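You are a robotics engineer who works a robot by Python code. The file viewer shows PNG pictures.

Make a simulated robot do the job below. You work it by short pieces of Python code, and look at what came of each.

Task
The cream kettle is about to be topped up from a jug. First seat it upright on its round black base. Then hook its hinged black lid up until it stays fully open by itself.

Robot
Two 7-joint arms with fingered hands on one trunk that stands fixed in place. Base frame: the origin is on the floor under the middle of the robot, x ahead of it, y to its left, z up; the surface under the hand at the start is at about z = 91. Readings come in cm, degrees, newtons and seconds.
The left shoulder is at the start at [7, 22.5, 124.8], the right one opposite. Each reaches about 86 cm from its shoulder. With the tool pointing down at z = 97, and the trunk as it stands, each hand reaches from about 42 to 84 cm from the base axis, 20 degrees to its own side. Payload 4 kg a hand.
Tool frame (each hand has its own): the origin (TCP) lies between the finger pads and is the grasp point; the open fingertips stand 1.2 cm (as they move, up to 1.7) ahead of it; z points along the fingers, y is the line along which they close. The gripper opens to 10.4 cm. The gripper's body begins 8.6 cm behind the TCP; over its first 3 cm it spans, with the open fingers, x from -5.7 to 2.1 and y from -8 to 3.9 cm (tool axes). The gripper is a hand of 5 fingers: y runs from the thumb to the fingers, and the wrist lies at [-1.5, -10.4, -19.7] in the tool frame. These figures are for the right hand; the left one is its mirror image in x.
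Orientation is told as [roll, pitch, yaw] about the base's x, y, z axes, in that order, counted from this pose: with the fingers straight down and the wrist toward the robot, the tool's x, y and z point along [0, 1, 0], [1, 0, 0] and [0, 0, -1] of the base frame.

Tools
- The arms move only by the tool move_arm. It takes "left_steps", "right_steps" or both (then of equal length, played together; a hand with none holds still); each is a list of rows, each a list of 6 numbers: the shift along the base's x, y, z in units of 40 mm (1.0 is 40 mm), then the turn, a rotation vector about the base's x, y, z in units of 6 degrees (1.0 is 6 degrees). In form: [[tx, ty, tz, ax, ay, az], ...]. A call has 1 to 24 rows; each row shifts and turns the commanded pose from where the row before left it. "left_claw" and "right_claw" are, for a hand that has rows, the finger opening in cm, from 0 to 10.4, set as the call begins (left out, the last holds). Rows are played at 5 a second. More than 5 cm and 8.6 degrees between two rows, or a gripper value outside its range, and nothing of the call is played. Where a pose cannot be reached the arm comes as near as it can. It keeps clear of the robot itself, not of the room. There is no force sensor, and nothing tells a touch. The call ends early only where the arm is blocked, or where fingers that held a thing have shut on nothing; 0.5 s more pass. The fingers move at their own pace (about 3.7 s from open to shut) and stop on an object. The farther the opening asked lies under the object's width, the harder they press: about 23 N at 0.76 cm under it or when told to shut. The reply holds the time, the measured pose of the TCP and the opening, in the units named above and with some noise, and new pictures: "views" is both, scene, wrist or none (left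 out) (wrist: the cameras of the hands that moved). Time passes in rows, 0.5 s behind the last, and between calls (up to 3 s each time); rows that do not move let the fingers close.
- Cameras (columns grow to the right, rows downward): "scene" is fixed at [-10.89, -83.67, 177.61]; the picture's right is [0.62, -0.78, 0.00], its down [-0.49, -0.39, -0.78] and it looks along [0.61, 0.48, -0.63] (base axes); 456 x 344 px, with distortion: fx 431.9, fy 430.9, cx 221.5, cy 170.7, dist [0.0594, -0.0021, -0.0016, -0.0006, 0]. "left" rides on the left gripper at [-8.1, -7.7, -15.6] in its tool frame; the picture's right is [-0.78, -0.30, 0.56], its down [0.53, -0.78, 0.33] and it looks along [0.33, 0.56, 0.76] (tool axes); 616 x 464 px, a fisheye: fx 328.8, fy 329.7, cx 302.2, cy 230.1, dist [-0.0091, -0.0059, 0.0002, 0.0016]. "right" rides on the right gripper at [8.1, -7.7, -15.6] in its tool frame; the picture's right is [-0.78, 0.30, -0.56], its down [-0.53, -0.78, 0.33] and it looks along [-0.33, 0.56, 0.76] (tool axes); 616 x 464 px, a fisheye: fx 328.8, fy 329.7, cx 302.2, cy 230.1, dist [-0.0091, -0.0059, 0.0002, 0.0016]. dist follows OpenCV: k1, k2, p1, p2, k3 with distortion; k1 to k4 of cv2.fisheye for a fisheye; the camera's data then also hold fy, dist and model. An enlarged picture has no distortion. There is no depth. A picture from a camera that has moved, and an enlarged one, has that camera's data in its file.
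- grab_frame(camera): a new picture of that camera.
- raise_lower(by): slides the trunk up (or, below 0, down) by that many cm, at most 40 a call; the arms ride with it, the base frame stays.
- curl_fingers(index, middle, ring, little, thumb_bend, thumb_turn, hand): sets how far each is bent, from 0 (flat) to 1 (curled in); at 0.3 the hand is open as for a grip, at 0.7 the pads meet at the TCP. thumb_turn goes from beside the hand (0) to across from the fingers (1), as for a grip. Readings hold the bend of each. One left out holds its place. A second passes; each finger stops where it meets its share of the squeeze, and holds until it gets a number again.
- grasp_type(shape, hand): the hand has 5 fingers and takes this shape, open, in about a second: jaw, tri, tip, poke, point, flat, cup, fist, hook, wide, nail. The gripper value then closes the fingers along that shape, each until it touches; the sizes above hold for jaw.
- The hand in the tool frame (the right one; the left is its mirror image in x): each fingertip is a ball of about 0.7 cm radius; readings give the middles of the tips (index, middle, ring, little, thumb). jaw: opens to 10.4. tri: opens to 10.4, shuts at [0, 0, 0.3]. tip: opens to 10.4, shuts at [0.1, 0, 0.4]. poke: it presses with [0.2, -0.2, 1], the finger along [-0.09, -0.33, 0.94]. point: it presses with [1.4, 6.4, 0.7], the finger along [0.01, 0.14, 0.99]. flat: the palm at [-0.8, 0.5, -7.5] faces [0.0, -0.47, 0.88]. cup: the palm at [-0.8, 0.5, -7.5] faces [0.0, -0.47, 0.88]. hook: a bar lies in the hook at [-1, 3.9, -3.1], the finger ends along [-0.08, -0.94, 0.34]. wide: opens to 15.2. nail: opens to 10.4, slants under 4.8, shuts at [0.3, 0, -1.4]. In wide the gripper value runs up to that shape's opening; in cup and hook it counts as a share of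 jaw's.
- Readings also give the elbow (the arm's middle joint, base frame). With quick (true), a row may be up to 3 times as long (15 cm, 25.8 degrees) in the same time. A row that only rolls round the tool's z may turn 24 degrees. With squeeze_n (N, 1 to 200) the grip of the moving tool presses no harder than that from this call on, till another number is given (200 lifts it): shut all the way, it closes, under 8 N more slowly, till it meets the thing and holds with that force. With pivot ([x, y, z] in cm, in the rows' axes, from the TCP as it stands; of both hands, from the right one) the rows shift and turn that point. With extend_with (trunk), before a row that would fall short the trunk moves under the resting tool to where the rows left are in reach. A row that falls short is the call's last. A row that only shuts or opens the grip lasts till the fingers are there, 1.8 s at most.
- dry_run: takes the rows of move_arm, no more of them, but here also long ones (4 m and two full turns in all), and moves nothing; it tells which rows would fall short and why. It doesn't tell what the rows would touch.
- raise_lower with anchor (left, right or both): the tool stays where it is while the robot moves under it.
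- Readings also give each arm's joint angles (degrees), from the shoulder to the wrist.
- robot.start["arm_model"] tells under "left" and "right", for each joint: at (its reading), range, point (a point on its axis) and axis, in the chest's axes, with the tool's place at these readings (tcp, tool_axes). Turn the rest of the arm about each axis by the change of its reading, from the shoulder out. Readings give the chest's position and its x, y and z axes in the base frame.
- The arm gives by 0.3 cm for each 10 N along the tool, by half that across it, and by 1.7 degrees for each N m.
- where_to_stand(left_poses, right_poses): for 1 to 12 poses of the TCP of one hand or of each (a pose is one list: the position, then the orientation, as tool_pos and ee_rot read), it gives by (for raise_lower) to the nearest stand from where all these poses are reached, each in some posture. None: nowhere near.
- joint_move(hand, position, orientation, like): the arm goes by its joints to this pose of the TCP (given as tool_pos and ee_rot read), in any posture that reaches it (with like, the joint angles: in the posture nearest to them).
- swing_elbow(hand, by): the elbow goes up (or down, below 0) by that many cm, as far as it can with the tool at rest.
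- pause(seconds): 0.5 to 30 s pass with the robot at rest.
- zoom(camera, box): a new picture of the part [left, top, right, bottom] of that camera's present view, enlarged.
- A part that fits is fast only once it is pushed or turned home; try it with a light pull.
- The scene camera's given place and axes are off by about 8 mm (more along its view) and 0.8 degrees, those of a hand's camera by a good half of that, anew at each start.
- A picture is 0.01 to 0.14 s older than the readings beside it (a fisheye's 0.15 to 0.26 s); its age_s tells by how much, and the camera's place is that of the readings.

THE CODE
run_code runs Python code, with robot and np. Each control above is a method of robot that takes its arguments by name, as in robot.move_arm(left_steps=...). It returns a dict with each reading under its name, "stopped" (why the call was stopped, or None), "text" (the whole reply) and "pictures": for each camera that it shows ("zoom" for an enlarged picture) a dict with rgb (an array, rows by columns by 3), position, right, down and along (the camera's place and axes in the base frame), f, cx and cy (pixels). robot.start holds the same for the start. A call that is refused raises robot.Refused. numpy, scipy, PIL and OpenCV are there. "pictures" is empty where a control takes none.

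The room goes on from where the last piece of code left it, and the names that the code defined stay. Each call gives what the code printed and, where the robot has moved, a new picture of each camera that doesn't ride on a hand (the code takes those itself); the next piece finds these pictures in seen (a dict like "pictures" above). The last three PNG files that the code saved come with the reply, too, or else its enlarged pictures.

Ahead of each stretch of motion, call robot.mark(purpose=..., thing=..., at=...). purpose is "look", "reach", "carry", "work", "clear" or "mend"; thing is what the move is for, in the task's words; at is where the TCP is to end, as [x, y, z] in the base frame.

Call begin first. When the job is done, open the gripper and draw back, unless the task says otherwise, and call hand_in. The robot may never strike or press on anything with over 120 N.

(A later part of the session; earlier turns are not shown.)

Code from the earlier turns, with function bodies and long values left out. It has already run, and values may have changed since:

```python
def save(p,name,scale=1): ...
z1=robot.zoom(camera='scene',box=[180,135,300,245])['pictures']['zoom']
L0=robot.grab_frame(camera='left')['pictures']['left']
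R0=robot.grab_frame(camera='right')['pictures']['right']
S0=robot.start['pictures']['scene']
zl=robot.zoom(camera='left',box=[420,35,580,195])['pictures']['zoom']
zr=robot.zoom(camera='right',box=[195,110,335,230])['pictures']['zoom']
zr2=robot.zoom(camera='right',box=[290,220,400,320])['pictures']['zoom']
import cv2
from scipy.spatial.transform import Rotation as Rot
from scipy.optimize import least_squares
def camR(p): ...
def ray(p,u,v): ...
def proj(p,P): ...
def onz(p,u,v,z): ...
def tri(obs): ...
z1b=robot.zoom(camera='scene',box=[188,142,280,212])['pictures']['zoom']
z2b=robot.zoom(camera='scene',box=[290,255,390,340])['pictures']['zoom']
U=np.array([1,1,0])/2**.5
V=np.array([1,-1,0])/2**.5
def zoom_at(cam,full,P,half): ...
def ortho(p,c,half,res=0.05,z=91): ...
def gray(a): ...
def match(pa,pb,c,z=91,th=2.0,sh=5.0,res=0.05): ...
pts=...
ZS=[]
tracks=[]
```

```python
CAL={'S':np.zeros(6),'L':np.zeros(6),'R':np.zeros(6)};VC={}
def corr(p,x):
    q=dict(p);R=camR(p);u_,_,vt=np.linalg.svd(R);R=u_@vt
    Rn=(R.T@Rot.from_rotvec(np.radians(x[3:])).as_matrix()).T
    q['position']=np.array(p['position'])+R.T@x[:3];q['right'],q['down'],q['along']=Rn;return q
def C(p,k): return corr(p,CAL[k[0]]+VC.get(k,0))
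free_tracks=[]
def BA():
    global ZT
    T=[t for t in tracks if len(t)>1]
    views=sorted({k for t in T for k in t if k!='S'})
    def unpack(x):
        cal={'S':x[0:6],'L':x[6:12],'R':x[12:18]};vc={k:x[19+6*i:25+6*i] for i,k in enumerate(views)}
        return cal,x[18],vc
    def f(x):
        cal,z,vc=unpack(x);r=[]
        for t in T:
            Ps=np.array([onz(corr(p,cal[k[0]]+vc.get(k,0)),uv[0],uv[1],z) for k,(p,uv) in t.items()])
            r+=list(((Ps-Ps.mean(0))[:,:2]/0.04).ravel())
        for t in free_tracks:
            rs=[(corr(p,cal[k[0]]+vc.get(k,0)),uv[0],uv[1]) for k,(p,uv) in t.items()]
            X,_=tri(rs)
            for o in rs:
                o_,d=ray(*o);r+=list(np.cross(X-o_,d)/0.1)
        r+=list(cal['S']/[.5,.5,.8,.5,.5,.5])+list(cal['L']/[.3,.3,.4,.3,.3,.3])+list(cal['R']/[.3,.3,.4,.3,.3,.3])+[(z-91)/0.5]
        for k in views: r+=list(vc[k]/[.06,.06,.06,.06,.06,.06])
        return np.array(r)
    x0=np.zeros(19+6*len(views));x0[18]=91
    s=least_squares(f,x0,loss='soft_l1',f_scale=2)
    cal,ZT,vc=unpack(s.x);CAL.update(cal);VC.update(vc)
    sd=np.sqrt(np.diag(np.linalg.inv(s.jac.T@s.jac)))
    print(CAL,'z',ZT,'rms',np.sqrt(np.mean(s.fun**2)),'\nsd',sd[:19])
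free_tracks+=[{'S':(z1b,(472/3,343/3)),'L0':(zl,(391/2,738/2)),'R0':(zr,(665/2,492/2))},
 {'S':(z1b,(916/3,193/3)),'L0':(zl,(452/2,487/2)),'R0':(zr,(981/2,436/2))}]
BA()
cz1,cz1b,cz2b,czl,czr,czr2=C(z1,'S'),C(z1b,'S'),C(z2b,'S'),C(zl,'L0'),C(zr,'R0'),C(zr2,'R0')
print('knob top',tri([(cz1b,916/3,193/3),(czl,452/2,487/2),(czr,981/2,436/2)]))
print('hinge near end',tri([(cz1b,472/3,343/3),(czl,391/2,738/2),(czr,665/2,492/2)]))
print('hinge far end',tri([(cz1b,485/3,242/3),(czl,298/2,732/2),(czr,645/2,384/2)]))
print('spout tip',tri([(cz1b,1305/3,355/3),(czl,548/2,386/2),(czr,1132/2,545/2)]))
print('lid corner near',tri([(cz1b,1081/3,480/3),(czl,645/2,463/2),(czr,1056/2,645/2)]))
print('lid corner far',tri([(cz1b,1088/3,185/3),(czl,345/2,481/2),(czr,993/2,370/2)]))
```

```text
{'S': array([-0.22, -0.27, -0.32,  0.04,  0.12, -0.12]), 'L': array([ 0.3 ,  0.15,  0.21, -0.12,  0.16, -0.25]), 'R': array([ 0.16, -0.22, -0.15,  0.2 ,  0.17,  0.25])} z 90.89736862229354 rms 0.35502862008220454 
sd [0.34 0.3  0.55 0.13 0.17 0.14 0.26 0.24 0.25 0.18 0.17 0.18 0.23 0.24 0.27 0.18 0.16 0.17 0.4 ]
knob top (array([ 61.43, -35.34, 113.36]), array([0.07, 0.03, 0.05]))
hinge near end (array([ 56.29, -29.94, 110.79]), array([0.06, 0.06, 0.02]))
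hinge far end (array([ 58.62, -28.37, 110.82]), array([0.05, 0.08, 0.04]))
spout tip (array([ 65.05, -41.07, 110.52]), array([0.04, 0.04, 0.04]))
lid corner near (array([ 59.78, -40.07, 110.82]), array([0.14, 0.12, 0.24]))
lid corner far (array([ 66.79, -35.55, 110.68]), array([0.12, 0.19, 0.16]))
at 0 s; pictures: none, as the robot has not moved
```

```python
def circ(P):
    P=np.array(P)[:,:2];A=np.c_[2*P,np.ones(len(P))];s=np.linalg.lstsq(A,(P**2).sum(1),rcond=None)[0]
    r=np.sqrt(s[2]+s[0]**2+s[1]**2);return s[:2],r,np.std(np.linalg.norm(P-s[:2],axis=1))
def fitc(obs,z=None):
    def at(z): return circ([onz(p,u,v,z) for p,u,v in obs])
    if z is None:
        zs=np.arange(89,116,0.05);z=zs[np.argmin([at(z)[2] for z in zs])]
    return at(z),z
foot=[(cz1,u/3,v/3) for u,v in [(470,885),(520,927),(600,960),(710,975),(820,958),(900,917),(945,868)]]+[(czr,u/2,v/2) for u,v in [(272,850),(330,955),(420,1035),(500,1070),(570,1079)]]+[(czl,u/2,v/2) for u,v in [(400,1060),(480,1050),(560,1015),(620,965)]]
print('foot',fitc(foot,ZT),fitc(foot))
rim=[(cz1b,u/3,v/3) for u,v in [(497,395),(560,475),(680,538),(850,563),(1000,543)]]+[(czr,u/2,v/2) for u,v in [(660,345),(675,535),(745,635),(830,690),(930,716),(1010,698)]]+[(czl,u/2,v/2) for u,v in [(240,690),(420,737),(520,706),(620,635),(660,565)]]
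print('rim',fitc(rim))
hg=np.array([57.455,-29.155,110.8]);sp=np.array([65.05,-41.07,110.52])
D=(sp-hg);D[2]=0;D/=np.linalg.norm(D);print('spout az',np.degrees(np.arctan2(D[1],D[0])))
Nn=np.array([-D[1],D[0],0])
KC=np.array([*fitc(rim)[0][0],ZT])
def onk(p,u,v):
    o,d=ray(p,u,v);X=o+d*((KC-o)@Nn)/(d@Nn);return np.array([(X-KC)@D,X[2]])
for uv in [(478,385),(380,375),(280,368),(200,395),(145,470),(137,600),(130,800),(160,890),(230,930),(395,970)]: print('handle mid',onk(cz1b,uv[0]/3,uv[1]/3))
for uv in [(73,600),(200,600),(72,780),(187,780),(450,600),(420,780)]: print('edges',onk(cz1b,uv[0]/3,uv[1]/3))
for uv in [(844,212),(988,212),(916,193),(880,275),(946,275),(913,278),(1085,335),(478,292)]: print('knob',onk(cz1b,uv[0]/3,uv[1]/3))
# handle lateral position from left camera
for uv in [(236,960),(311,960),(250,1060),(314,1050),(270,850),(342,850)]:
    o,d=ray(czl,uv[0]/2,uv[1]/2);X=o+d*(-12.3-(o-KC)@D)/(d@D);print('lat',(X-KC)@Nn,X[2])
bb=[(cz2b,u/3,v/3) for u,v in [(200,610),(260,725),(400,855),(560,935),(770,972),(920,945),(1040,865)]]+[(czr2,u/1.5,v/1.5) for u,v in [(240,660),(283,740)]]+[(czl,u/2,v/2) for u,v in [(1160,530),(1185,572),(1228,607)]]
print('base bottom',fitc(bb,ZT))
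bt=[(cz2b,u/3,v/3) for u,v in [(192,440),(240,610),(400,790),(600,887),(780,912),(950,880),(1100,770),(1160,600),(1000,255),(800,135),(590,98),(400,135),(280,208)]]+[(czr2,u/1.5,v/1.5) for u,v in [(247,510),(265,620),(308,710),(560,335),(610,400)]]+[(czl,u/2,v/2) for u,v in [(1183,450),(1200,395),(1228,357)]]
print('base top',fitc(bt))
for z in (92.5,93,93.5,94): print(fitc(bt[:13],z))
bi=[(cz2b,u/3,v/3) for u,v in [(243,440),(290,280),(420,187),(580,160),(760,190),(920,275),(1050,420),(1097,590),(1075,695)]]
for z in (91.5,92,92.5,93): print('inner',fitc(bi,z))
for uv in [(905,60),(970,215),(1180,670),(1330,1020)]:
    X=onz(cz2b,uv[0]/3,uv[1]/3,ZT);print('wall',X@U,X@V)
zp=robot.zoom(camera='scene',box=[300,170,456,300])['pictures']['zoom'];save(zp,'a.png',3)
```

```text
foot ((array([ 60.91, -34.17]), np.float64(7.753537005250211), np.float64(0.11037121986476278)), np.float64(90.89736862229354)) ((array([ 60.86, -34.19]), np.float64(7.878208289387095), np.float64(0.09439890169394675)), np.float64(91.19999999999987))
rim ((array([ 60.84, -34.26]), np.float64(5.904346941827677), np.float64(0.0683218155586052)), np.float64(110.0499999999988))
spout az -57.48526752792278
handle mid [ -6.18 108.62]
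handle mid [ -7.91 108.7 ]
handle mid [ -9.67 108.71]
handle mid [-11.1  107.98]
handle mid [-12.13 106.19]
handle mid [-12.37 103.14]
handle mid [-12.67  98.26]
handle mid [-12.17  96.03]
handle mid [-10.87  95.13]
handle mid [-7.74 94.41]
edges [-13.55 103.04]
edges [-11.22 103.25]
edges [-13.74  98.65]
edges [-11.58  98.86]
edges [ -6.68 103.65]
edges [-7.25 99.27]
knob [  0.06 112.89]
knob [  2.49 113.08]
knob [  1.26 113.38]
knob [  0.72 111.6 ]
knob [  1.84 111.69]
knob [  1.28 111.58]
knob [  4.28 110.59]
knob [ -6.19 110.67]
lat 1.0043312622241705 106.24540256255194
lat -1.6357818964920992 107.2532502720002
lat 1.3109441427294422 98.11770100744104
lat -1.3404643919194152 100.42755523843101
lat -0.8081055609354146 113.46155389341439
lat -2.8967907859052775 113.95748182720429
base bottom ((array([ 53.28, -67.39]), np.float64(8.895044787755491), np.float64(0.050193737153181026)), np.float64(90.89736862229354))
base top ((array([ 53.28, -67.43]), np.float64(9.057806987275566), np.float64(0.11005506619272341)), np.float64(93.09999999999977))
((array([ 53.69, -67.31]), np.float64(9.0743806474668), np.float64(0.08510255769815799)), 92.5)
((array([ 53.31, -67.4 ]), np.float64(9.021327670604775), np.float64(0.08460500924830654)), 93)
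((array([ 52.93, -67.5 ]), np.float64(8.96827469374195), np.float64(0.08410746079845416)), 93.5)
((array([ 52.56, -67.59]), np.float64(8.915221716879177), np.float64(0.08360991234859892)), 94)
inner ((array([ 54.01, -67.18]), np.float64(8.020924151814206), np.float64(0.03613357626888461)), 91.5)
inner ((array([ 53.63, -67.28]), np.float64(7.974572153066551), np.float64(0.0359247644848221)), 92)
inner ((array([ 53.26, -67.37]), np.float64(7.928220154319162), np.float64(0.03571595270075816)), 92.5)
inner ((array([ 52.88, -67.47]), np.float64(7.88186815557095), np.float64(0.035507140916694296)), 93)
wall 0.8224206989628485 94.38612418204424
wall -3.1863799973410325 94.26352649646643
wall -13.793605465095641 94.29797454654658
wall -20.891437013717123 94.11802337648982
at 0 s; pictures: a.png
```

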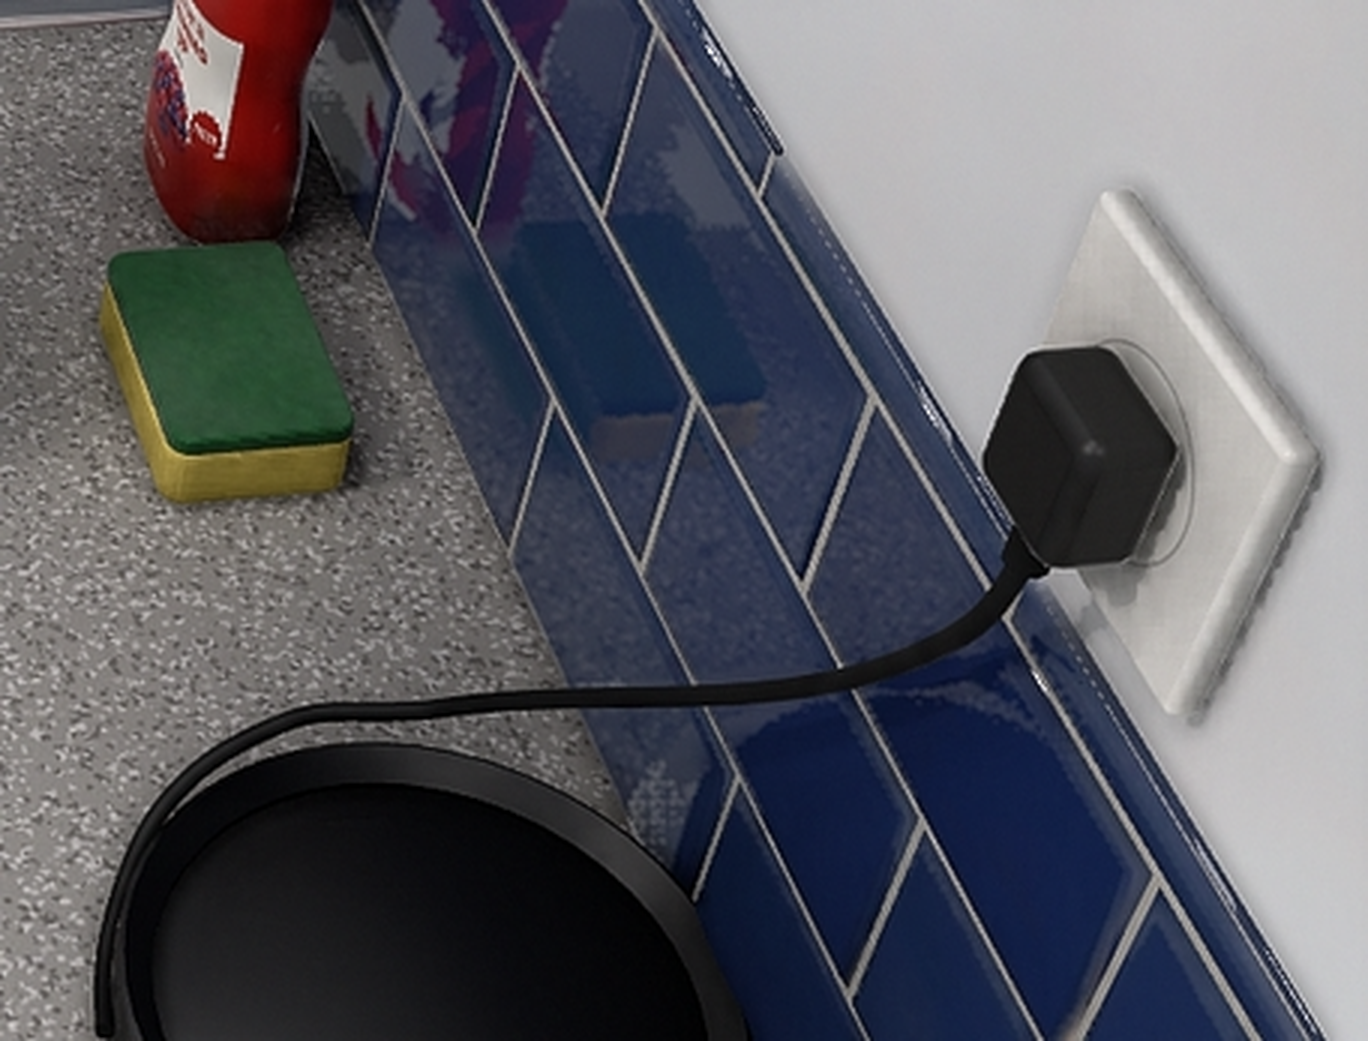

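```python
hj=robot.zoom(camera='scene',box=[25,55,165,165])['pictures']['zoom'];save(hj,'a.png',3)
robot.mark(purpose='reach',thing='kettle handle',at=[54,-27,103])
r=robot.grasp_type(shape='hook',hand='right');print(r['text']);rh=r
hh=robot.zoom(camera='scene',box=[25,55,165,165])['pictures']['zoom'];save(hh,'b.png',3)
Rh=robot.grab_frame(camera='right')['pictures']['right'];save(Rh,'c.png',2)
```

```text
t: 1.6
left_tool_pos: [37.04, -3.87, 134.95]
left_ee_rot: [0.0, 0.0, -0.1]
left_gripper_width: 10.37
left_shape: jaw
left_bend: [0.3, 0.3, 0.3, 0.3, 0.3, 0.97]
left_fingertips: [[-0.65, 5.82, 0.3], [1.06, 5.91, 0.44], [2.83, 5.99, 0.02], [4.32, 5.69, -1.93], [-0.07, -5.92, 0.27]]
left_joint angles: [140.4, 13.7, -83.1, 101.5, 105.0, -97.1, 89.6]
left_elbow: [27.33, 28.42, 150.21]
right_tool_pos: [20.97, -30.76, 138.89]
right_ee_rot: [0.0, -0.1, 0.0]
right_gripper_width: 3.98
right_shape: hook
right_bend: [0.58, 0.51, 0.53, 0.62, 0.75, 0.13]
right_fingertips: [[0.86, 3.43, -1.62], [-1.01, 3.82, -1.01], [-2.87, 3.47, -1.32], [-4.71, 2.43, -2.8], [4.76, 5.0, -4.17]]
right_joint angles: [49.6, 125.3, 19.7, 120.2, 136.9, -97.2, 35.7]
right_elbow: [-6.96, -49.11, 138.93]
trunk travel left (down, up): [-74.3, 19.7]
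chest position: [-0.06, -0.04, 124.78]
chest axes: [[1.0, 0.0, 0.0], [0.0, 1.0, 0.0002], [0.0, -0.0002, 1.0]]
at 2 s; pictures: scene, a.png, b.png, c.png
```

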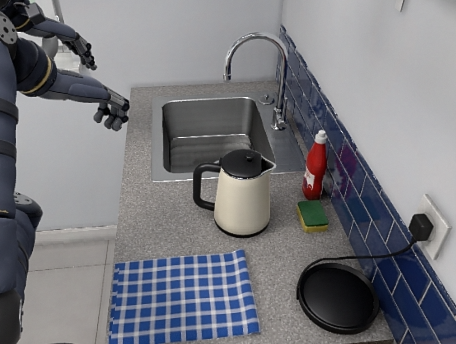

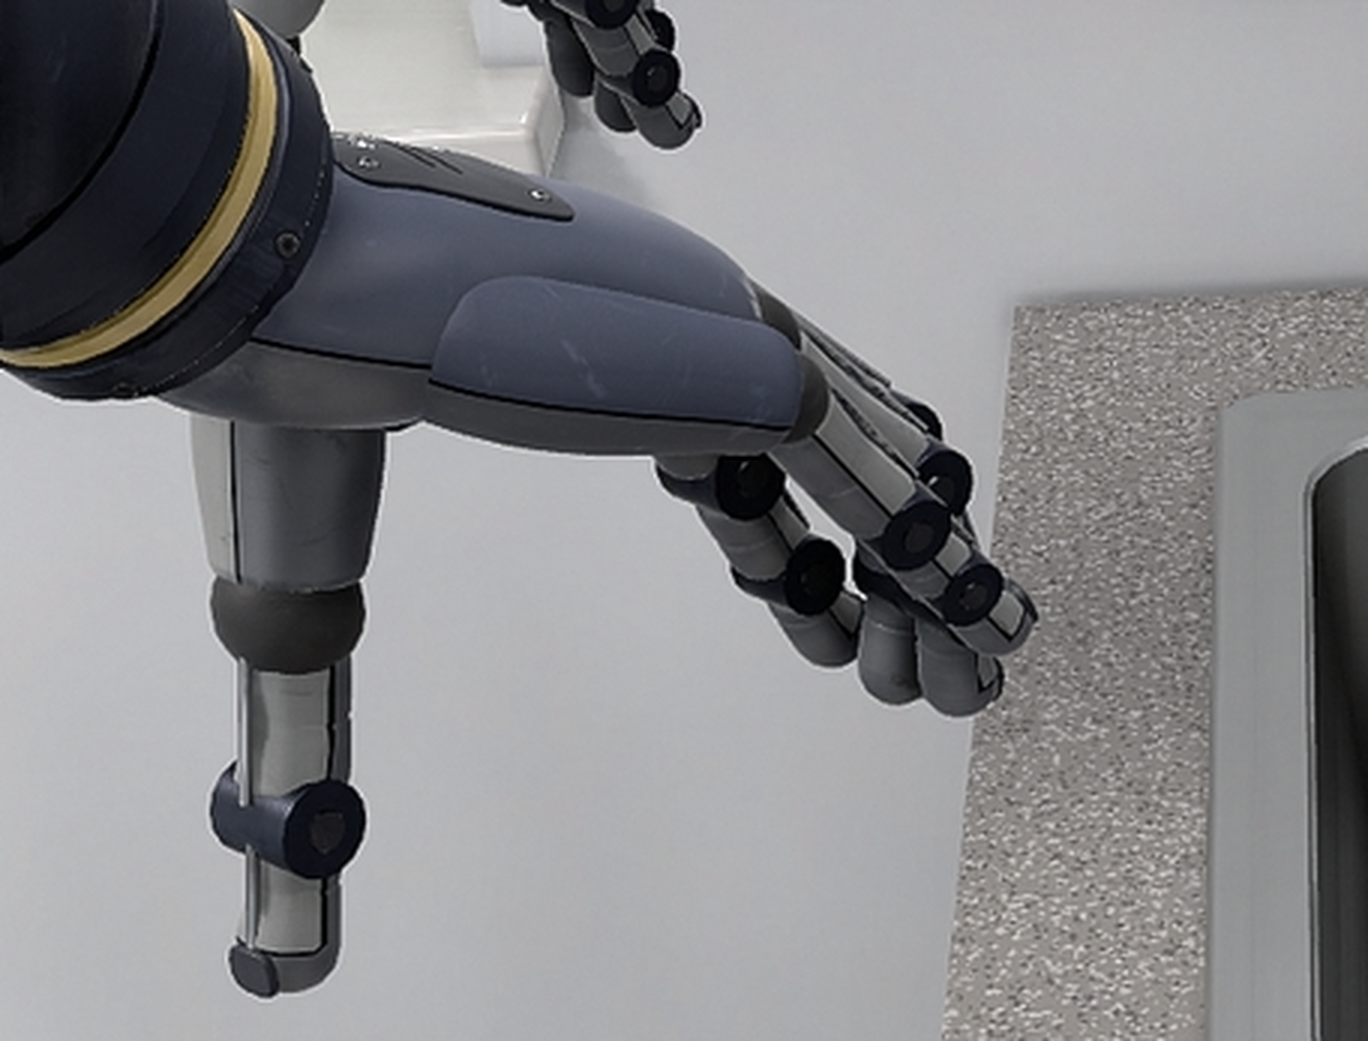

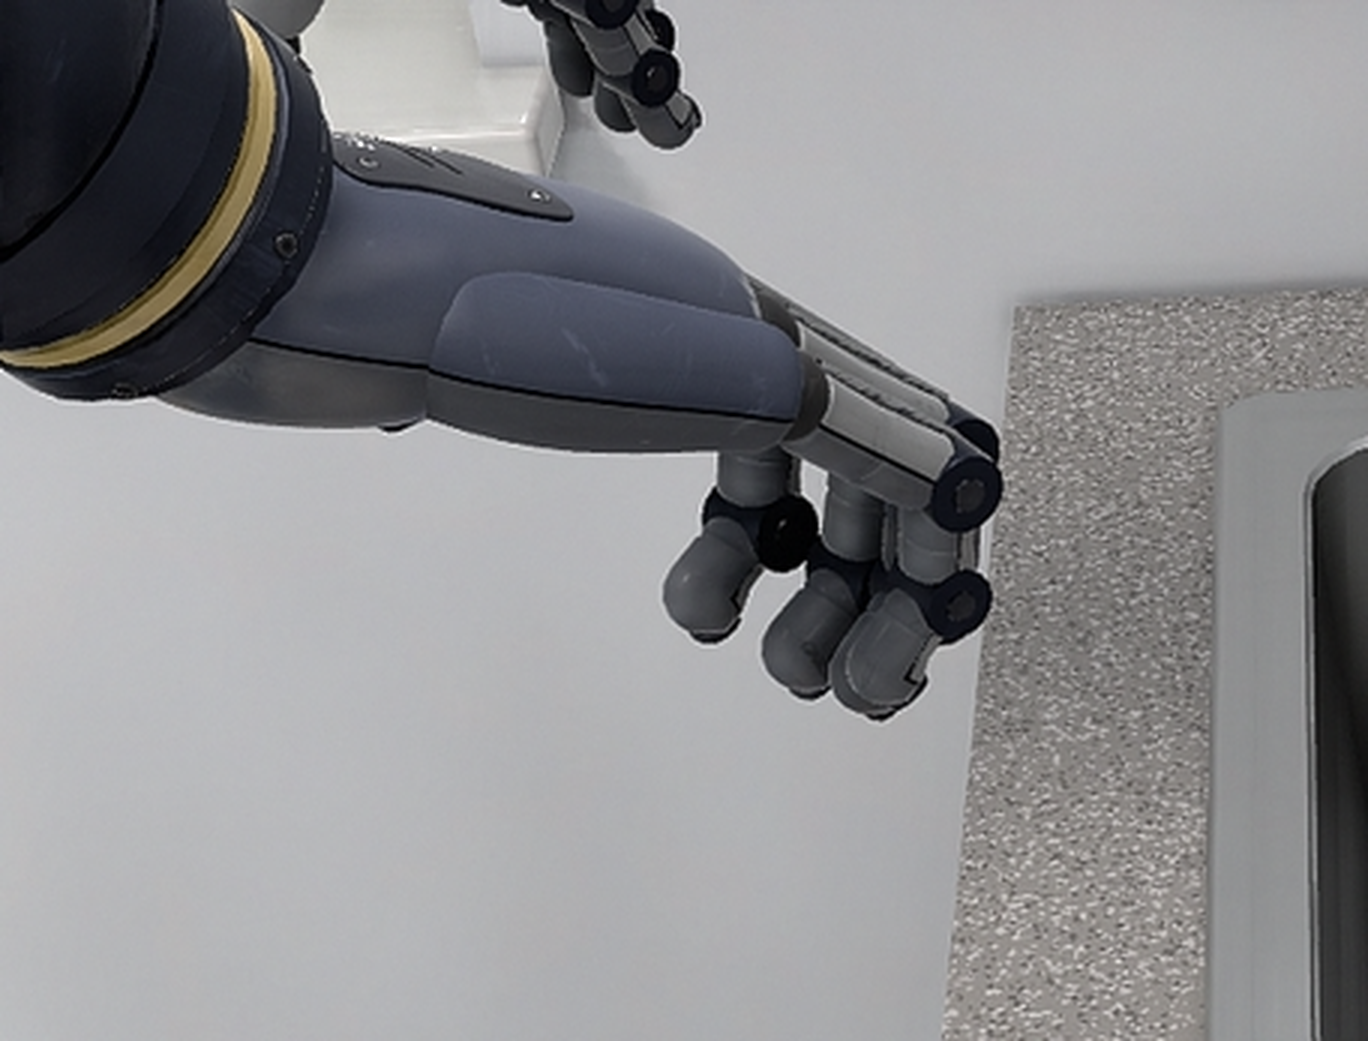

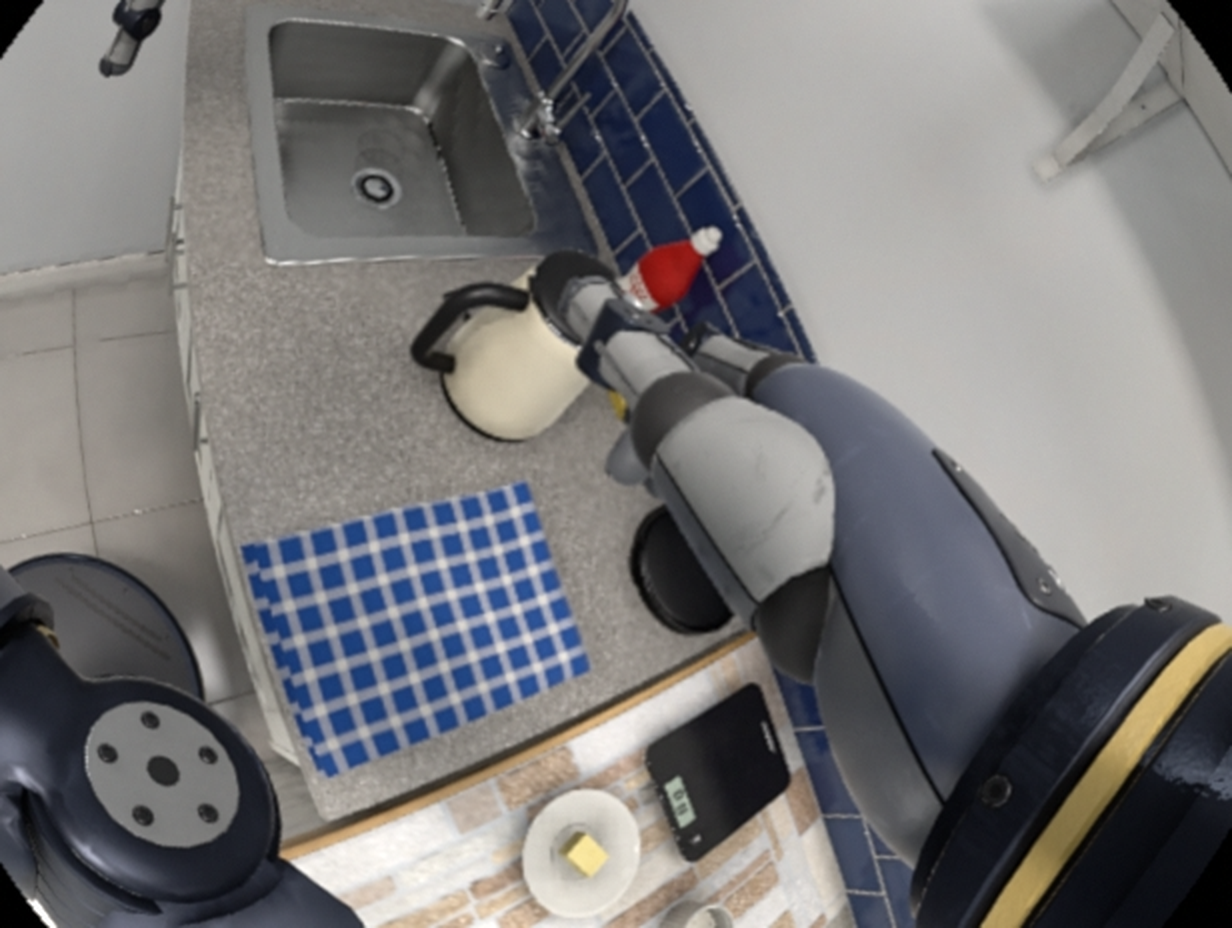

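```python
R00=np.array([[0,1,0],[1,0,0],[0,0,-1.]]).T
def toR(rpy): return Rot.from_euler('xyz',rpy,degrees=True).as_matrix()@R00
def toRPY(R): return Rot.from_matrix(R@R00.T).as_euler('xyz',degrees=True)
def pose(r,h='right'): return np.array(r[h+'_tool_pos'],float),toR(r[h+'_ee_rot'])
P,Rm=pose(rh);chh=C(hh,'S')
print(proj(chh,P+np.array(rh['right_fingertips'])@Rm.T)*3)
print(proj(chh,P+np.array(robot.start['right_fingertips'])@Rm.T)*3)
Pl,Rl=pose(rh,'left');print(proj(chh,Pl+np.array(rh['left_fingertips'])@Rl.T)*3)
def ontool(p,u,v,x):
    o,d=ray(p,u,v);o=Rm.T@(o-P);d=Rm.T@d;return o+d*(x-o[0])/d[0]
for n,uv,x in [('L pip',(968,493),-5.5),('L dip',(962,605),-5.4),('L tip',(878,675),-4.7),('L mcp',(795,400),-4.7),('I dip',(790,533),0.15),('I tip',(705,597),.86),('M tip',(805,655),-1.0),('jL pip',(918,535),-5.3),('jL dip',(973,592),-5.1),('jL tip',(1000,620),-4.2),('palm low',(600,452),-4.7),('palm low',(330,428),-3.5),('flange',(80,398),-4),('flange top',(330,120),-1.5)]:
    print(n,ontool(chh,uv[0]/3,uv[1]/3,x))
zr3=robot.zoom(camera='right',box=[300,235,400,335])['pictures']['zoom'];save(zr3,'a.png',2)
zr4=robot.zoom(camera='right',box=[440,0,616,170])['pictures']['zoom'];save(zr4,'b.png',1.5)
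zs4=robot.zoom(camera='scene',box=[330,0,456,100])['pictures']['zoom'];save(zs4,'c.png',1.5)
czp=C(zp,'S')
def onV(p,u,v,vv):
    o,d=ray(p,u,v);X=o+d*(vv-o@V)/(d@V);return np.array([X@U,X@V,X[2]])
for uv in [(1125,190),(1322,455),(1185,715)]: print('socket',onV(czp,uv[0]/3,uv[1]/3,95))
print('plug',onV(czp,1085/3,450/3,91.5),onV(czp,1025/3,570/3,92.5))
print('bracket',onV(C(S0,'S'),400,10,95),onV(C(R0,'R0'),890/1.7,143/1.7,95),onV(C(R0,'R0'),1010/1.7,85/1.7,95))
```

```text
[[708.84 570.24]
 [803.01 626.84]
 [856.17 656.79]
 [867.98 645.5 ]
 [611.06 336.78]]
[[ 842.86  613.29]
 [ 910.63  642.43]
 [ 972.97  661.45]
 [1005.34  600.95]
 [ 299.61  918.84]]
[[678.21 116.09]
 [636.88 100.7 ]
 [590.07  63.63]
 [525.62 -24.27]
 [240.14 288.18]]
L pip [-5.5   4.3  -5.09]
L dip [-5.4   3.91 -3.12]
L tip [-4.7   2.53 -2.17]
L mcp [-4.7   1.9  -7.57]
I dip [ 0.15  4.72 -2.03]
I tip [ 0.86  3.25 -1.17]
M tip [-1.    3.76 -0.46]
jL pip [-5.3   3.34 -4.69]
jL dip [-5.1   4.4  -3.02]
jL tip [-4.2   5.55 -1.55]
palm low [-4.7  -1.68 -8.26]
palm low [-3.5  -5.14 -9.78]
flange [ -4.    -8.8  -12.04]
flange top [ -1.5   -2.82 -13.07]
socket [-12.67  95.   125.43]
socket [-21.16  95.   125.57]
socket [-20.81  95.   116.84]
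plug [-18.85  91.5  123.75] [-17.35  92.5  118.15]
bracket [ 13.33  95.   149.5 ] [ 12.88  95.   151.13] [ 11.32  95.   168.99]
at 2 s; pictures: a.png, b.png, c.png
```

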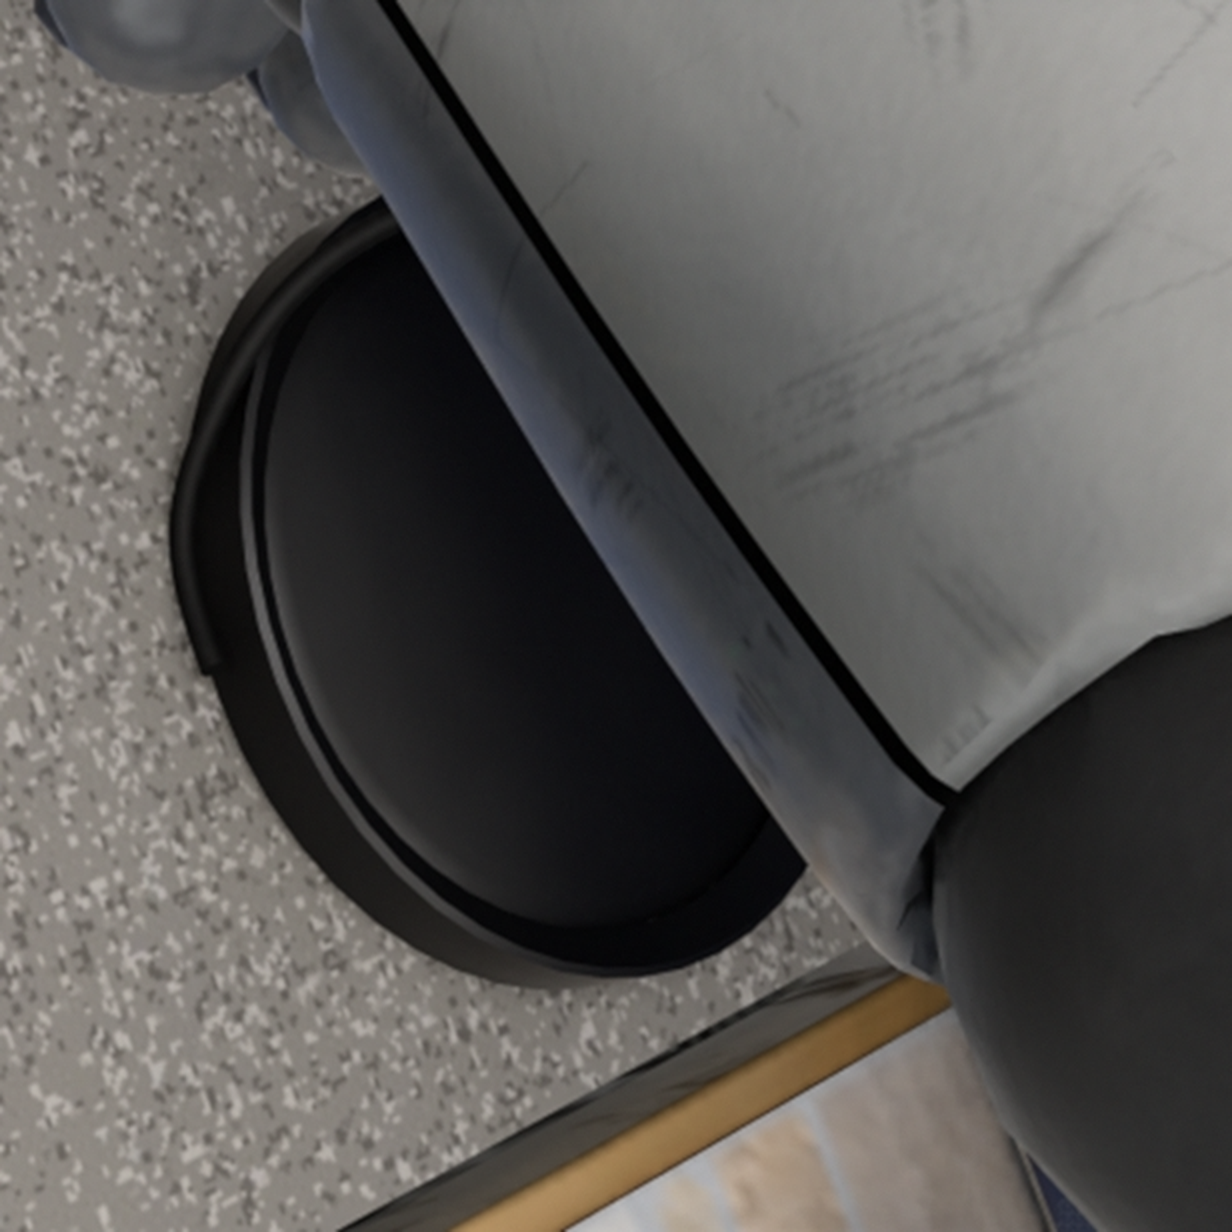

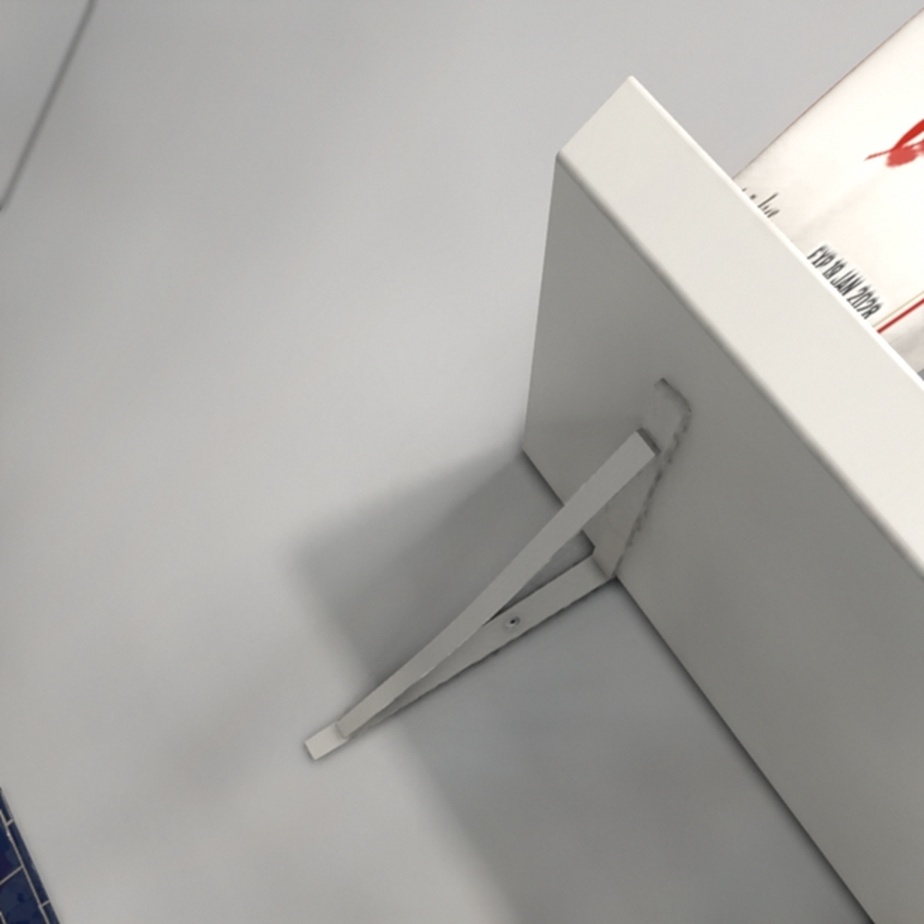

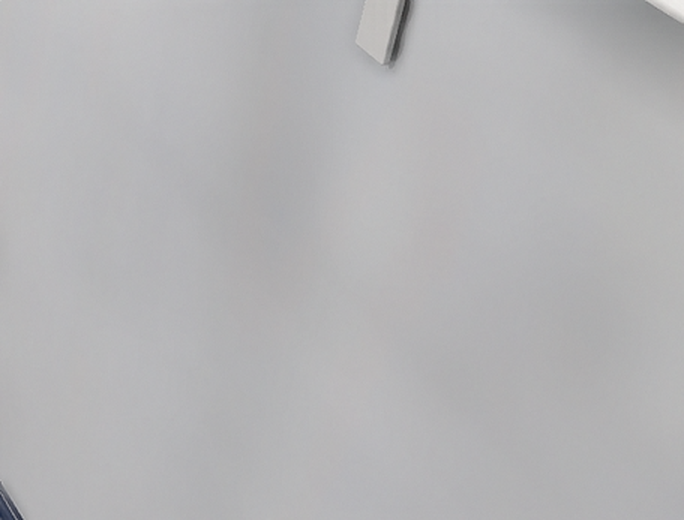

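```python
known=[]
def addk(k,p,X,uv,s=0.2): known.append((k,p,np.array(X),np.array(uv,float),s))
th=P+np.array(rh['right_fingertips'])@Rm.T; tj=P+np.array(robot.start['right_fingertips'])@Rm.T; tl=Pl+np.array(rh['left_fingertips'])@Rl.T
for X,uv in [(th[0],(707,597)),(th[1],(805,655)),(th[3],(882,674)),(tj[0],(831,630)),(tj[2],(962,678)),(tj[3],(1000,618)),(tj[4],(292,950)),(tl[0],(670,119))]: addk('S',hh,X,np.array(uv)/3,0.25)
def BA():
    global ZT
    T=[t for t in tracks if len(t)>1]
    views=sorted({k for t in T for k in t if k!='S'})
    def unpack(x):
        cal={'S':x[0:6],'L':x[6:12],'R':x[12:18]};vc={k:x[19+6*i:25+6*i] for i,k in enumerate(views)}
        return cal,x[18],vc
    def pre(k,p,uv):
        o,d=ray(p,*uv);R=camR(p);return k,o,R,R@d
    TT=[[pre(k,p,uv) for k,(p,uv) in t.items()] for t in T];FT=[[pre(k,p,uv) for k,(p,uv) in t.items()] for t in free_tracks]
    KN=[(pre(k,p,uv),X,s) for k,p,X,uv,s in known]
    def f(x):
        cal,z,vc=unpack(x);r=[]
        cx={k:cal[k[0]]+vc.get(k,0) for k in views+['S']};cr={k:Rot.from_rotvec(np.radians(v[3:])).as_matrix() for k,v in cx.items()}
        def rr(k,o,R,dc): return o+R.T@cx[k][:3],R.T@(cr[k]@dc)
        for t in TT:
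            Ps=np.array([o+d*(z-o[2])/d[2] for o,d in (rr(*a) for a in t)])
            r+=list(((Ps-Ps.mean(0))[:,:2]/0.04).ravel())
        for t in FT:
            rs=[rr(*a) for a in t];A=sum(np.eye(3)-np.outer(d,d) for o,d in rs);b=sum(o-d*(d@o) for o,d in rs);X=np.linalg.solve(A,b)
            for o,d in rs: r+=list(((X-o)-d*(d@(X-o)))/0.1)
        for a,X,s in KN:
            o,d=rr(*a);r+=list(((X-o)-d*(d@(X-o)))/s)
        r+=list(cal['S']/[.5,.5,.8,.5,.5,.5])+list(cal['L']/[.3,.3,.4,.3,.3,.3])+list(cal['R']/[.3,.3,.4,.3,.3,.3])+[(z-91)/0.4]
        for k in views: r+=list(vc[k]/[.06,.06,.06,.06,.06,.06])
        return np.array(r)
    x0=np.zeros(19+6*len(views));x0[18]=91
    s=least_squares(f,x0,loss='soft_l1',f_scale=2)
    cal,ZT,vc=unpack(s.x);CAL.update(cal);VC.update(vc)
    sd=np.sqrt(np.diag(np.linalg.inv(s.jac.T@s.jac)))
    print(CAL,'z',ZT,'rms',np.sqrt(np.mean(s.fun**2)),'\nsd',sd[:19])
BA()
def refresh():
    for c_,p_,k in [(cz1,z1,'S'),(cz1b,z1b,'S'),(cz2b,z2b,'S'),(czl,zl,'L0'),(czr,zr,'R0'),(czr2,zr2,'R0'),(czp,zp,'S'),(czr3,zr3,'R0')]: c_.update(C(p_,k))
czr3=C(zr3,'R0');refresh()
bb+=[(czr3,u/2,v/2) for u,v in [(240,740),(310,860),(400,942),(480,980),(540,989)]]
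bt+=[(czr3,u/2,v/2) for u,v in [(240,480),(290,700),(400,880),(560,970),(700,960),(790,890)]]
print('foot',fitc(foot,ZT+0.2),'\nrim',fitc(rim),'\nbase',fitc(bb,ZT),fitc(bt))
KC=np.array([*fitc(rim)[0][0],ZT])
# cord: epipolar intersection of polylines
def dens(pl,n=30):
    pl=np.array(pl,float);return np.concatenate([np.linspace(a,b,n,endpoint=False) for a,b in zip(pl[:-1],pl[1:])])
cs=dens([(105,1030),(108,930),(150,830),(210,762),(310,713),(430,708),(560,697),(760,692),(880,672),(960,637),(1025,570)])/3
for uv in [(222,625),(207,520),(240,410),(320,330),(420,293),(520,298),(620,322),(720,352),(790,372)]:
    res=[tri([(czp,*c),(czr2,uv[0]/1.5,uv[1]/1.5)]) for c in cs];X,e=min(res,key=lambda a:a[1].sum())
    print('cord U %.1f V %.1f z %.1f'%(X@U,X@V,X[2]),e)
X,e=tri([(czl,120/2,972/2),(czr,268/2,452/2)]);print('lever',X,e,(X-KC)@D,(X-KC)@Nn)
X,e=tri([(czl,222/2,934/2),(czr,380/2,552/2)]);print('lever',X,e,(X-KC)@D,(X-KC)@Nn)
```

```text
{'S': array([-0.22, -0.65, -0.26,  0.01,  0.16, -0.12]), 'L': array([ 0.14,  0.04,  0.22, -0.05,  0.16, -0.29]), 'R': array([ 0.19, -0.45, -0.19,  0.22,  0.25,  0.25])} z 91.14836727950039 rms 0.3879021412494994 
sd [0.25 0.18 0.5  0.12 0.16 0.13 0.2  0.17 0.23 0.16 0.17 0.17 0.21 0.21 0.19 0.17 0.15 0.16 0.3 ]
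foot ((array([ 61.07, -34.13]), np.float64(7.8281083007724215), np.float64(0.09623795378921395)), np.float64(91.3483672795004)) 
rim ((array([ 60.97, -34.19]), np.float64(5.904279721509829), np.float64(0.060062876627916796)), np.float64(110.34999999999879)) 
base ((array([ 53.44, -67.33]), np.float64(8.890775467792094), np.float64(0.07344851981415548)), np.float64(91.14836727950039)) ((array([ 53.48, -67.34]), np.float64(9.049561973991873), np.float64(0.10511103194166388)), np.float64(93.34999999999975))
cord U -9.1 V 76.1 z 91.7 [0.06 0.06]
cord U -6.0 V 77.0 z 91.6 [0. 0.]
cord U -3.2 V 78.8 z 92.7 [0.01 0.01]
cord U -1.7 V 81.6 z 94.5 [0.02 0.02]
cord U -1.6 V 84.9 z 95.9 [0.02 0.02]
cord U -2.8 V 87.7 z 97.2 [0.01 0.01]
cord U -4.7 V 89.0 z 99.6 [0.01 0.01]
cord U -6.6 V 90.1 z 101.9 [0.02 0.02]
cord U -7.9 V 91.0 z 103.4 [0.02 0.02]
lever [ 66.46 -22.6   92.52] [0.14 0.14] -6.826685168650744 10.86119414355413
lever [ 63.27 -26.43  95.49] [0.05 0.05] -5.306972745757429 6.120017735919569
at 2 s; pictures: none, as the robot has not moved
```

```python
AM=robot.start['arm_model']['right'];CH=np.array(robot.start['chest position'])
def fk(q,ch=None):
    ch=CH if ch is None else ch
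    R=np.eye(3);t=np.zeros(3);pts=[]
    for i in range(7):
        p=np.array(AM['point'][i]);a=np.array(AM['axis'][i]);a=a/np.linalg.norm(a);pts.append(R@p+t+ch)
        Ri=Rot.from_rotvec(a*np.radians(q[i]-AM['at'][i])).as_matrix()
        t=t+R@(p-Ri@p);R=R@Ri
    return R@np.array(AM['tcp'])+t+ch,R@np.array(AM['tool_axes']).T,pts
lo,hi=np.array(AM['range']).T
def ik(Pt,Rt,q0,w=0.002,ch=None):
    def f(q):
        p,R,_=fk(q,ch);return np.r_[p-Pt,20*Rot.from_matrix(R@Rt.T).as_rotvec(),w*(q-q0)]
    s=least_squares(f,np.clip(q0,lo+.1,hi-.1),bounds=(lo,hi));return s.x,np.linalg.norm(s.fun[:6])
def rot(ax,deg): return Rot.from_rotvec(np.array(ax,float)/np.linalg.norm(ax)*np.radians(deg)).as_matrix()
Z=np.array([0,0,1.])
def azv(a): return np.array([np.cos(np.radians(a)),np.sin(np.radians(a)),0])
def grip_pose(alpha=78,bar=(0,0.95,-5.65),zt=104.9,tilt=3.0):
    az=np.degrees(np.arctan2(D[1],D[0]));z=azv(az+90-alpha)
    R=rot(Nn,tilt)@np.array([Z,np.cross(z,Z),z]).T
    H=KC-(12.37-0.065*(zt-103.4))*D;H[2]=zt
    return H-R@np.array(bar),R
def rows(P0,R0,poses):
    out=[]
    for P1,R1 in poses:
        out.append([float(v) for v in np.r_[(P1-P0)/4,np.degrees(Rot.from_matrix(R1@R0.T).as_rotvec())/6]]);P0,R0=P1,R1
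    return out
def ease(n,k=3):
    v=np.minimum(1,np.minimum(np.arange(1,n+1),np.arange(n,0,-1))/k);return np.cumsum(v)/v.sum()
def bez(cp,s):
    cp=[np.array(c,float) for c in cp]
    while len(cp)>1: cp=[a*(1-s)+b*s for a,b in zip(cp[:-1],cp[1:])]
    return cp[0]
def path(P0,R0,P1,R1,n,via=(),ref=(0,0,0),k=3):
    ref=np.array(ref,float);rv=Rot.from_matrix(R1@R0.T).as_rotvec();out=[]
    for s in ease(n,k):
        R=Rot.from_rotvec(rv*s).as_matrix()@R0
        out.append((bez([P0+R0@ref,*via,P1+R1@ref],s)-R@ref,R))
    return out
def lim(rw): a=np.array(rw);return np.linalg.norm(a[:,:3],axis=1).max()*4,np.linalg.norm(a[:,3:],axis=1).max()*6
WR=np.array([-1.5,-10.4,-19.7])
Pg,Rg=grip_pose();APP=Rg@np.array([0,-0.6,0.8]);Pp=Pg-6*APP
print(Pg,toRPY(Rg),Pp,'wrist',Pg+Rg@WR)
ps=path(P,Rm,Pp,Rg,24,ref=(0,0,-6));rw=rows(P,Rm,ps);print(lim(rw))
q=np.array(rh['right_joint angles'])
for Pt,Rt in ps+[(Pg,Rg)]:
    q,e=ik(Pt,Rt,q);pp=fk(q)[2];print(Pt,q.round(0),round(e,2),'el',pp[3],'wr',pp[5])
print(robot.dry_run(right_steps=rw)['text'])
print(robot.dry_run(right_steps=rows(P,Rm,ps[1::2]+[(Pg,Rg)]))['text'])
```

```text
[ 59.   -27.2  104.62] [  87.07    0.62 -135.5 ] [ 53.08 -26.3  104.83] wrist [ 52.58  -5.82 104.24]
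(np.float64(2.5272027411994418), np.float64(6.749199725237329))
[ 21.55 -30.57 138.29] [ 51. 125.  19. 122. 136. -95.  38.] 0.0 el [ -6.85 -49.22 138.58] wr [ 10.52 -31.98 157.7 ]
[ 22.71 -30.19 137.11] [ 53. 124.  17. 126. 133. -92.  43.] 0.0 el [ -6.99 -49.51 137.84] wr [ 10.62 -31.38 155.89]
[ 24.46 -29.66 135.36] [ 55. 123.  14. 132. 128. -87.  51.] 0.0 el [ -7.24 -49.79 136.98] wr [ 10.87 -30.38 153.11]
[ 26.22 -29.17 133.66] [ 57. 123.  11. 138. 122. -82.  60.] 0.0 el [ -7.55 -49.82 136.53] wr [ 11.26 -29.28 150.29]
[ 27.97 -28.73 132.  ] [ 57. 124.   9. 144. 116. -77.  70.] 0.0 el [ -7.89 -49.58 136.67] wr [ 11.78 -28.07 147.42]
[ 29.71 -28.33 130.38] [ 53. 139.   4. 144. 117. -61.  71.] 1.9 el [-11.89 -44.01 141.42] wr [ 13.8  -27.43 146.9 ]
[ 31.43 -27.98 128.79] [ 46. 147.   3. 144. 115. -53.  79.] 3.7 el [-11.64 -40.39 145.5 ] wr [ 16.09 -26.41 146.26]
[ 33.13 -27.66 127.23] [ 37. 147.   8. 144. 107. -54.  94.] 5.24 el [ -8.22 -40.24 148.22] wr [ 18.57 -24.8  145.27]
[ 34.8 -27.4 125.7] [ 26. 147.  16. 144.  98. -59. 112.] 6.46 el [ -3.39 -40.02 150.87] wr [ 21.15 -22.38 143.7 ]
[ 36.43 -27.17 124.2 ] [ 10. 147.  28. 144.  90. -70. 133.] 7.23 el [  3.76 -39.71 152.85] wr [ 23.71 -19.   141.1 ]
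[ 38.03 -26.98 122.72] [-12. 147.  43. 144.  82. -91. 154.] 7.37 el [ 14.2  -39.35 152.3 ] wr [ 25.9  -15.09 136.83]
[ 39.57 -26.83 121.26] [ -37.  147.   56.  144.   72. -115.  172.] 6.72 el [ 25.21 -39.1  146.79] wr [ 27.26 -12.27 131.27]
[ 41.08 -26.71 119.8 ] [ -41.  143.   54.  144.   63. -115.  172.] 6.05 el [ 25.93 -40.86 144.68] wr [ 28.39 -13.79 129.65]
[ 42.52 -26.62 118.36] [ -46.  139.   52.  144.   53. -115.  172.] 6.1 el [ 26.4  -43.01 141.93] wr [ 29.32 -15.48 127.85]
[ 43.92 -26.55 116.91] [ -52.  133.   52.  144.   41. -115.  172.] 6.76 el [ 26.55 -45.42 138.34] wr [ 30.01 -17.31 125.58]
[ 45.26 -26.51 115.46] [ -63.  127.   54.  144.   25. -115.  172.] 7.75 el [ 26.13 -48.04 133.32] wr [ 30.25 -19.25 122.41]
[ 46.54 -26.47 114.  ] [ -66.  124.   55.  144.   20. -115.  172.] 9.06 el [ 25.49 -48.97 131.79] wr [ 30.22 -20.12 121.28]
[ 47.76 -26.45 112.53] [ -66.  124.   54.  143.   20. -115.  172.] 10.98 el [ 25.37 -49.07 131.72] wr [ 30.85 -20.39 121.12]
[ 48.93 -26.43 111.04] [ -66.  125.   55.  139.   23. -115.  172.] 13.17 el [ 26.08 -48.46 132.06] wr [ 32.69 -20.09 121.27]
[ 50.04 -26.41 109.53] [ -66.  128.   56.  135.   26. -115.  172.] 15.47 el [ 26.94 -47.69 132.47] wr [ 34.7  -19.67 121.54]
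[ 51.1  -26.39 108.  ] [ -66.  130.   56.  131.   31. -115.  172.] 17.85 el [ 28.   -46.65 132.96] wr [ 37.04 -19.06 121.92]
[ 52.11 -26.36 106.43] [ -66.  134.   57.  124.   37. -115.  172.] 20.27 el [ 29.41 -45.1  133.61] wr [ 39.96 -18.11 122.43]
[ 52.76 -26.32 105.37] [ -66.  138.   57.  119.   43. -115.  172.] 21.87 el [ 30.74 -43.42 134.22] wr [ 42.61 -17.07 122.83]
[ 53.08 -26.3  104.83] [ -66.  141.   57.  114.   46. -115.  172.] 22.67 el [ 31.68 -42.1  134.63] wr [ 44.43 -16.26 123.03]
[ 59.   -27.2  104.62] [ -66.  147.   55.  101.   52. -109.  172.] 21.52 el [ 33.49 -39.12 135.36] wr [ 50.32 -15.9  123.41]
right hand would fall short: row 6, 7, 8, 9, 10, 11, 12, 13, 14, 15, 16, 17, 18, 19, 20, 21, 22, 23, 24 (row 6: joint 4 at its end (1 is at the shoulder); short by 2.3 cm and 6.0 degrees; another posture of the arm reaches the last pose; with extend_with the robot looks for a place from which the rows are in reach)
right fingertips at the last pose, as now bent (base frame): [[49.6, -27.7, 105.7], [49.7, -28.3, 103.8], [49.6, -27.8, 102.0], [49.2, -25.9, 100.2], [46.7, -27.1, 109.8]]
right hand would fall short: row 3, 4, 5, 6, 7, 8, 9, 10, 11, 12, 13 (row 3: joint 4 at its end (1 is at the shoulder); short by 2.5 cm and 6.0 degrees; another posture of the arm reaches the last pose; with extend_with the robot looks for a place from which the rows are in reach)
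right fingertips at the last pose, as now bent (base frame): [[55.5, -28.6, 105.5], [55.6, -29.2, 103.7], [55.5, -28.7, 101.8], [55.2, -26.8, 100.0], [52.7, -28.0, 109.6]]
at 2 s; pictures: scene
```

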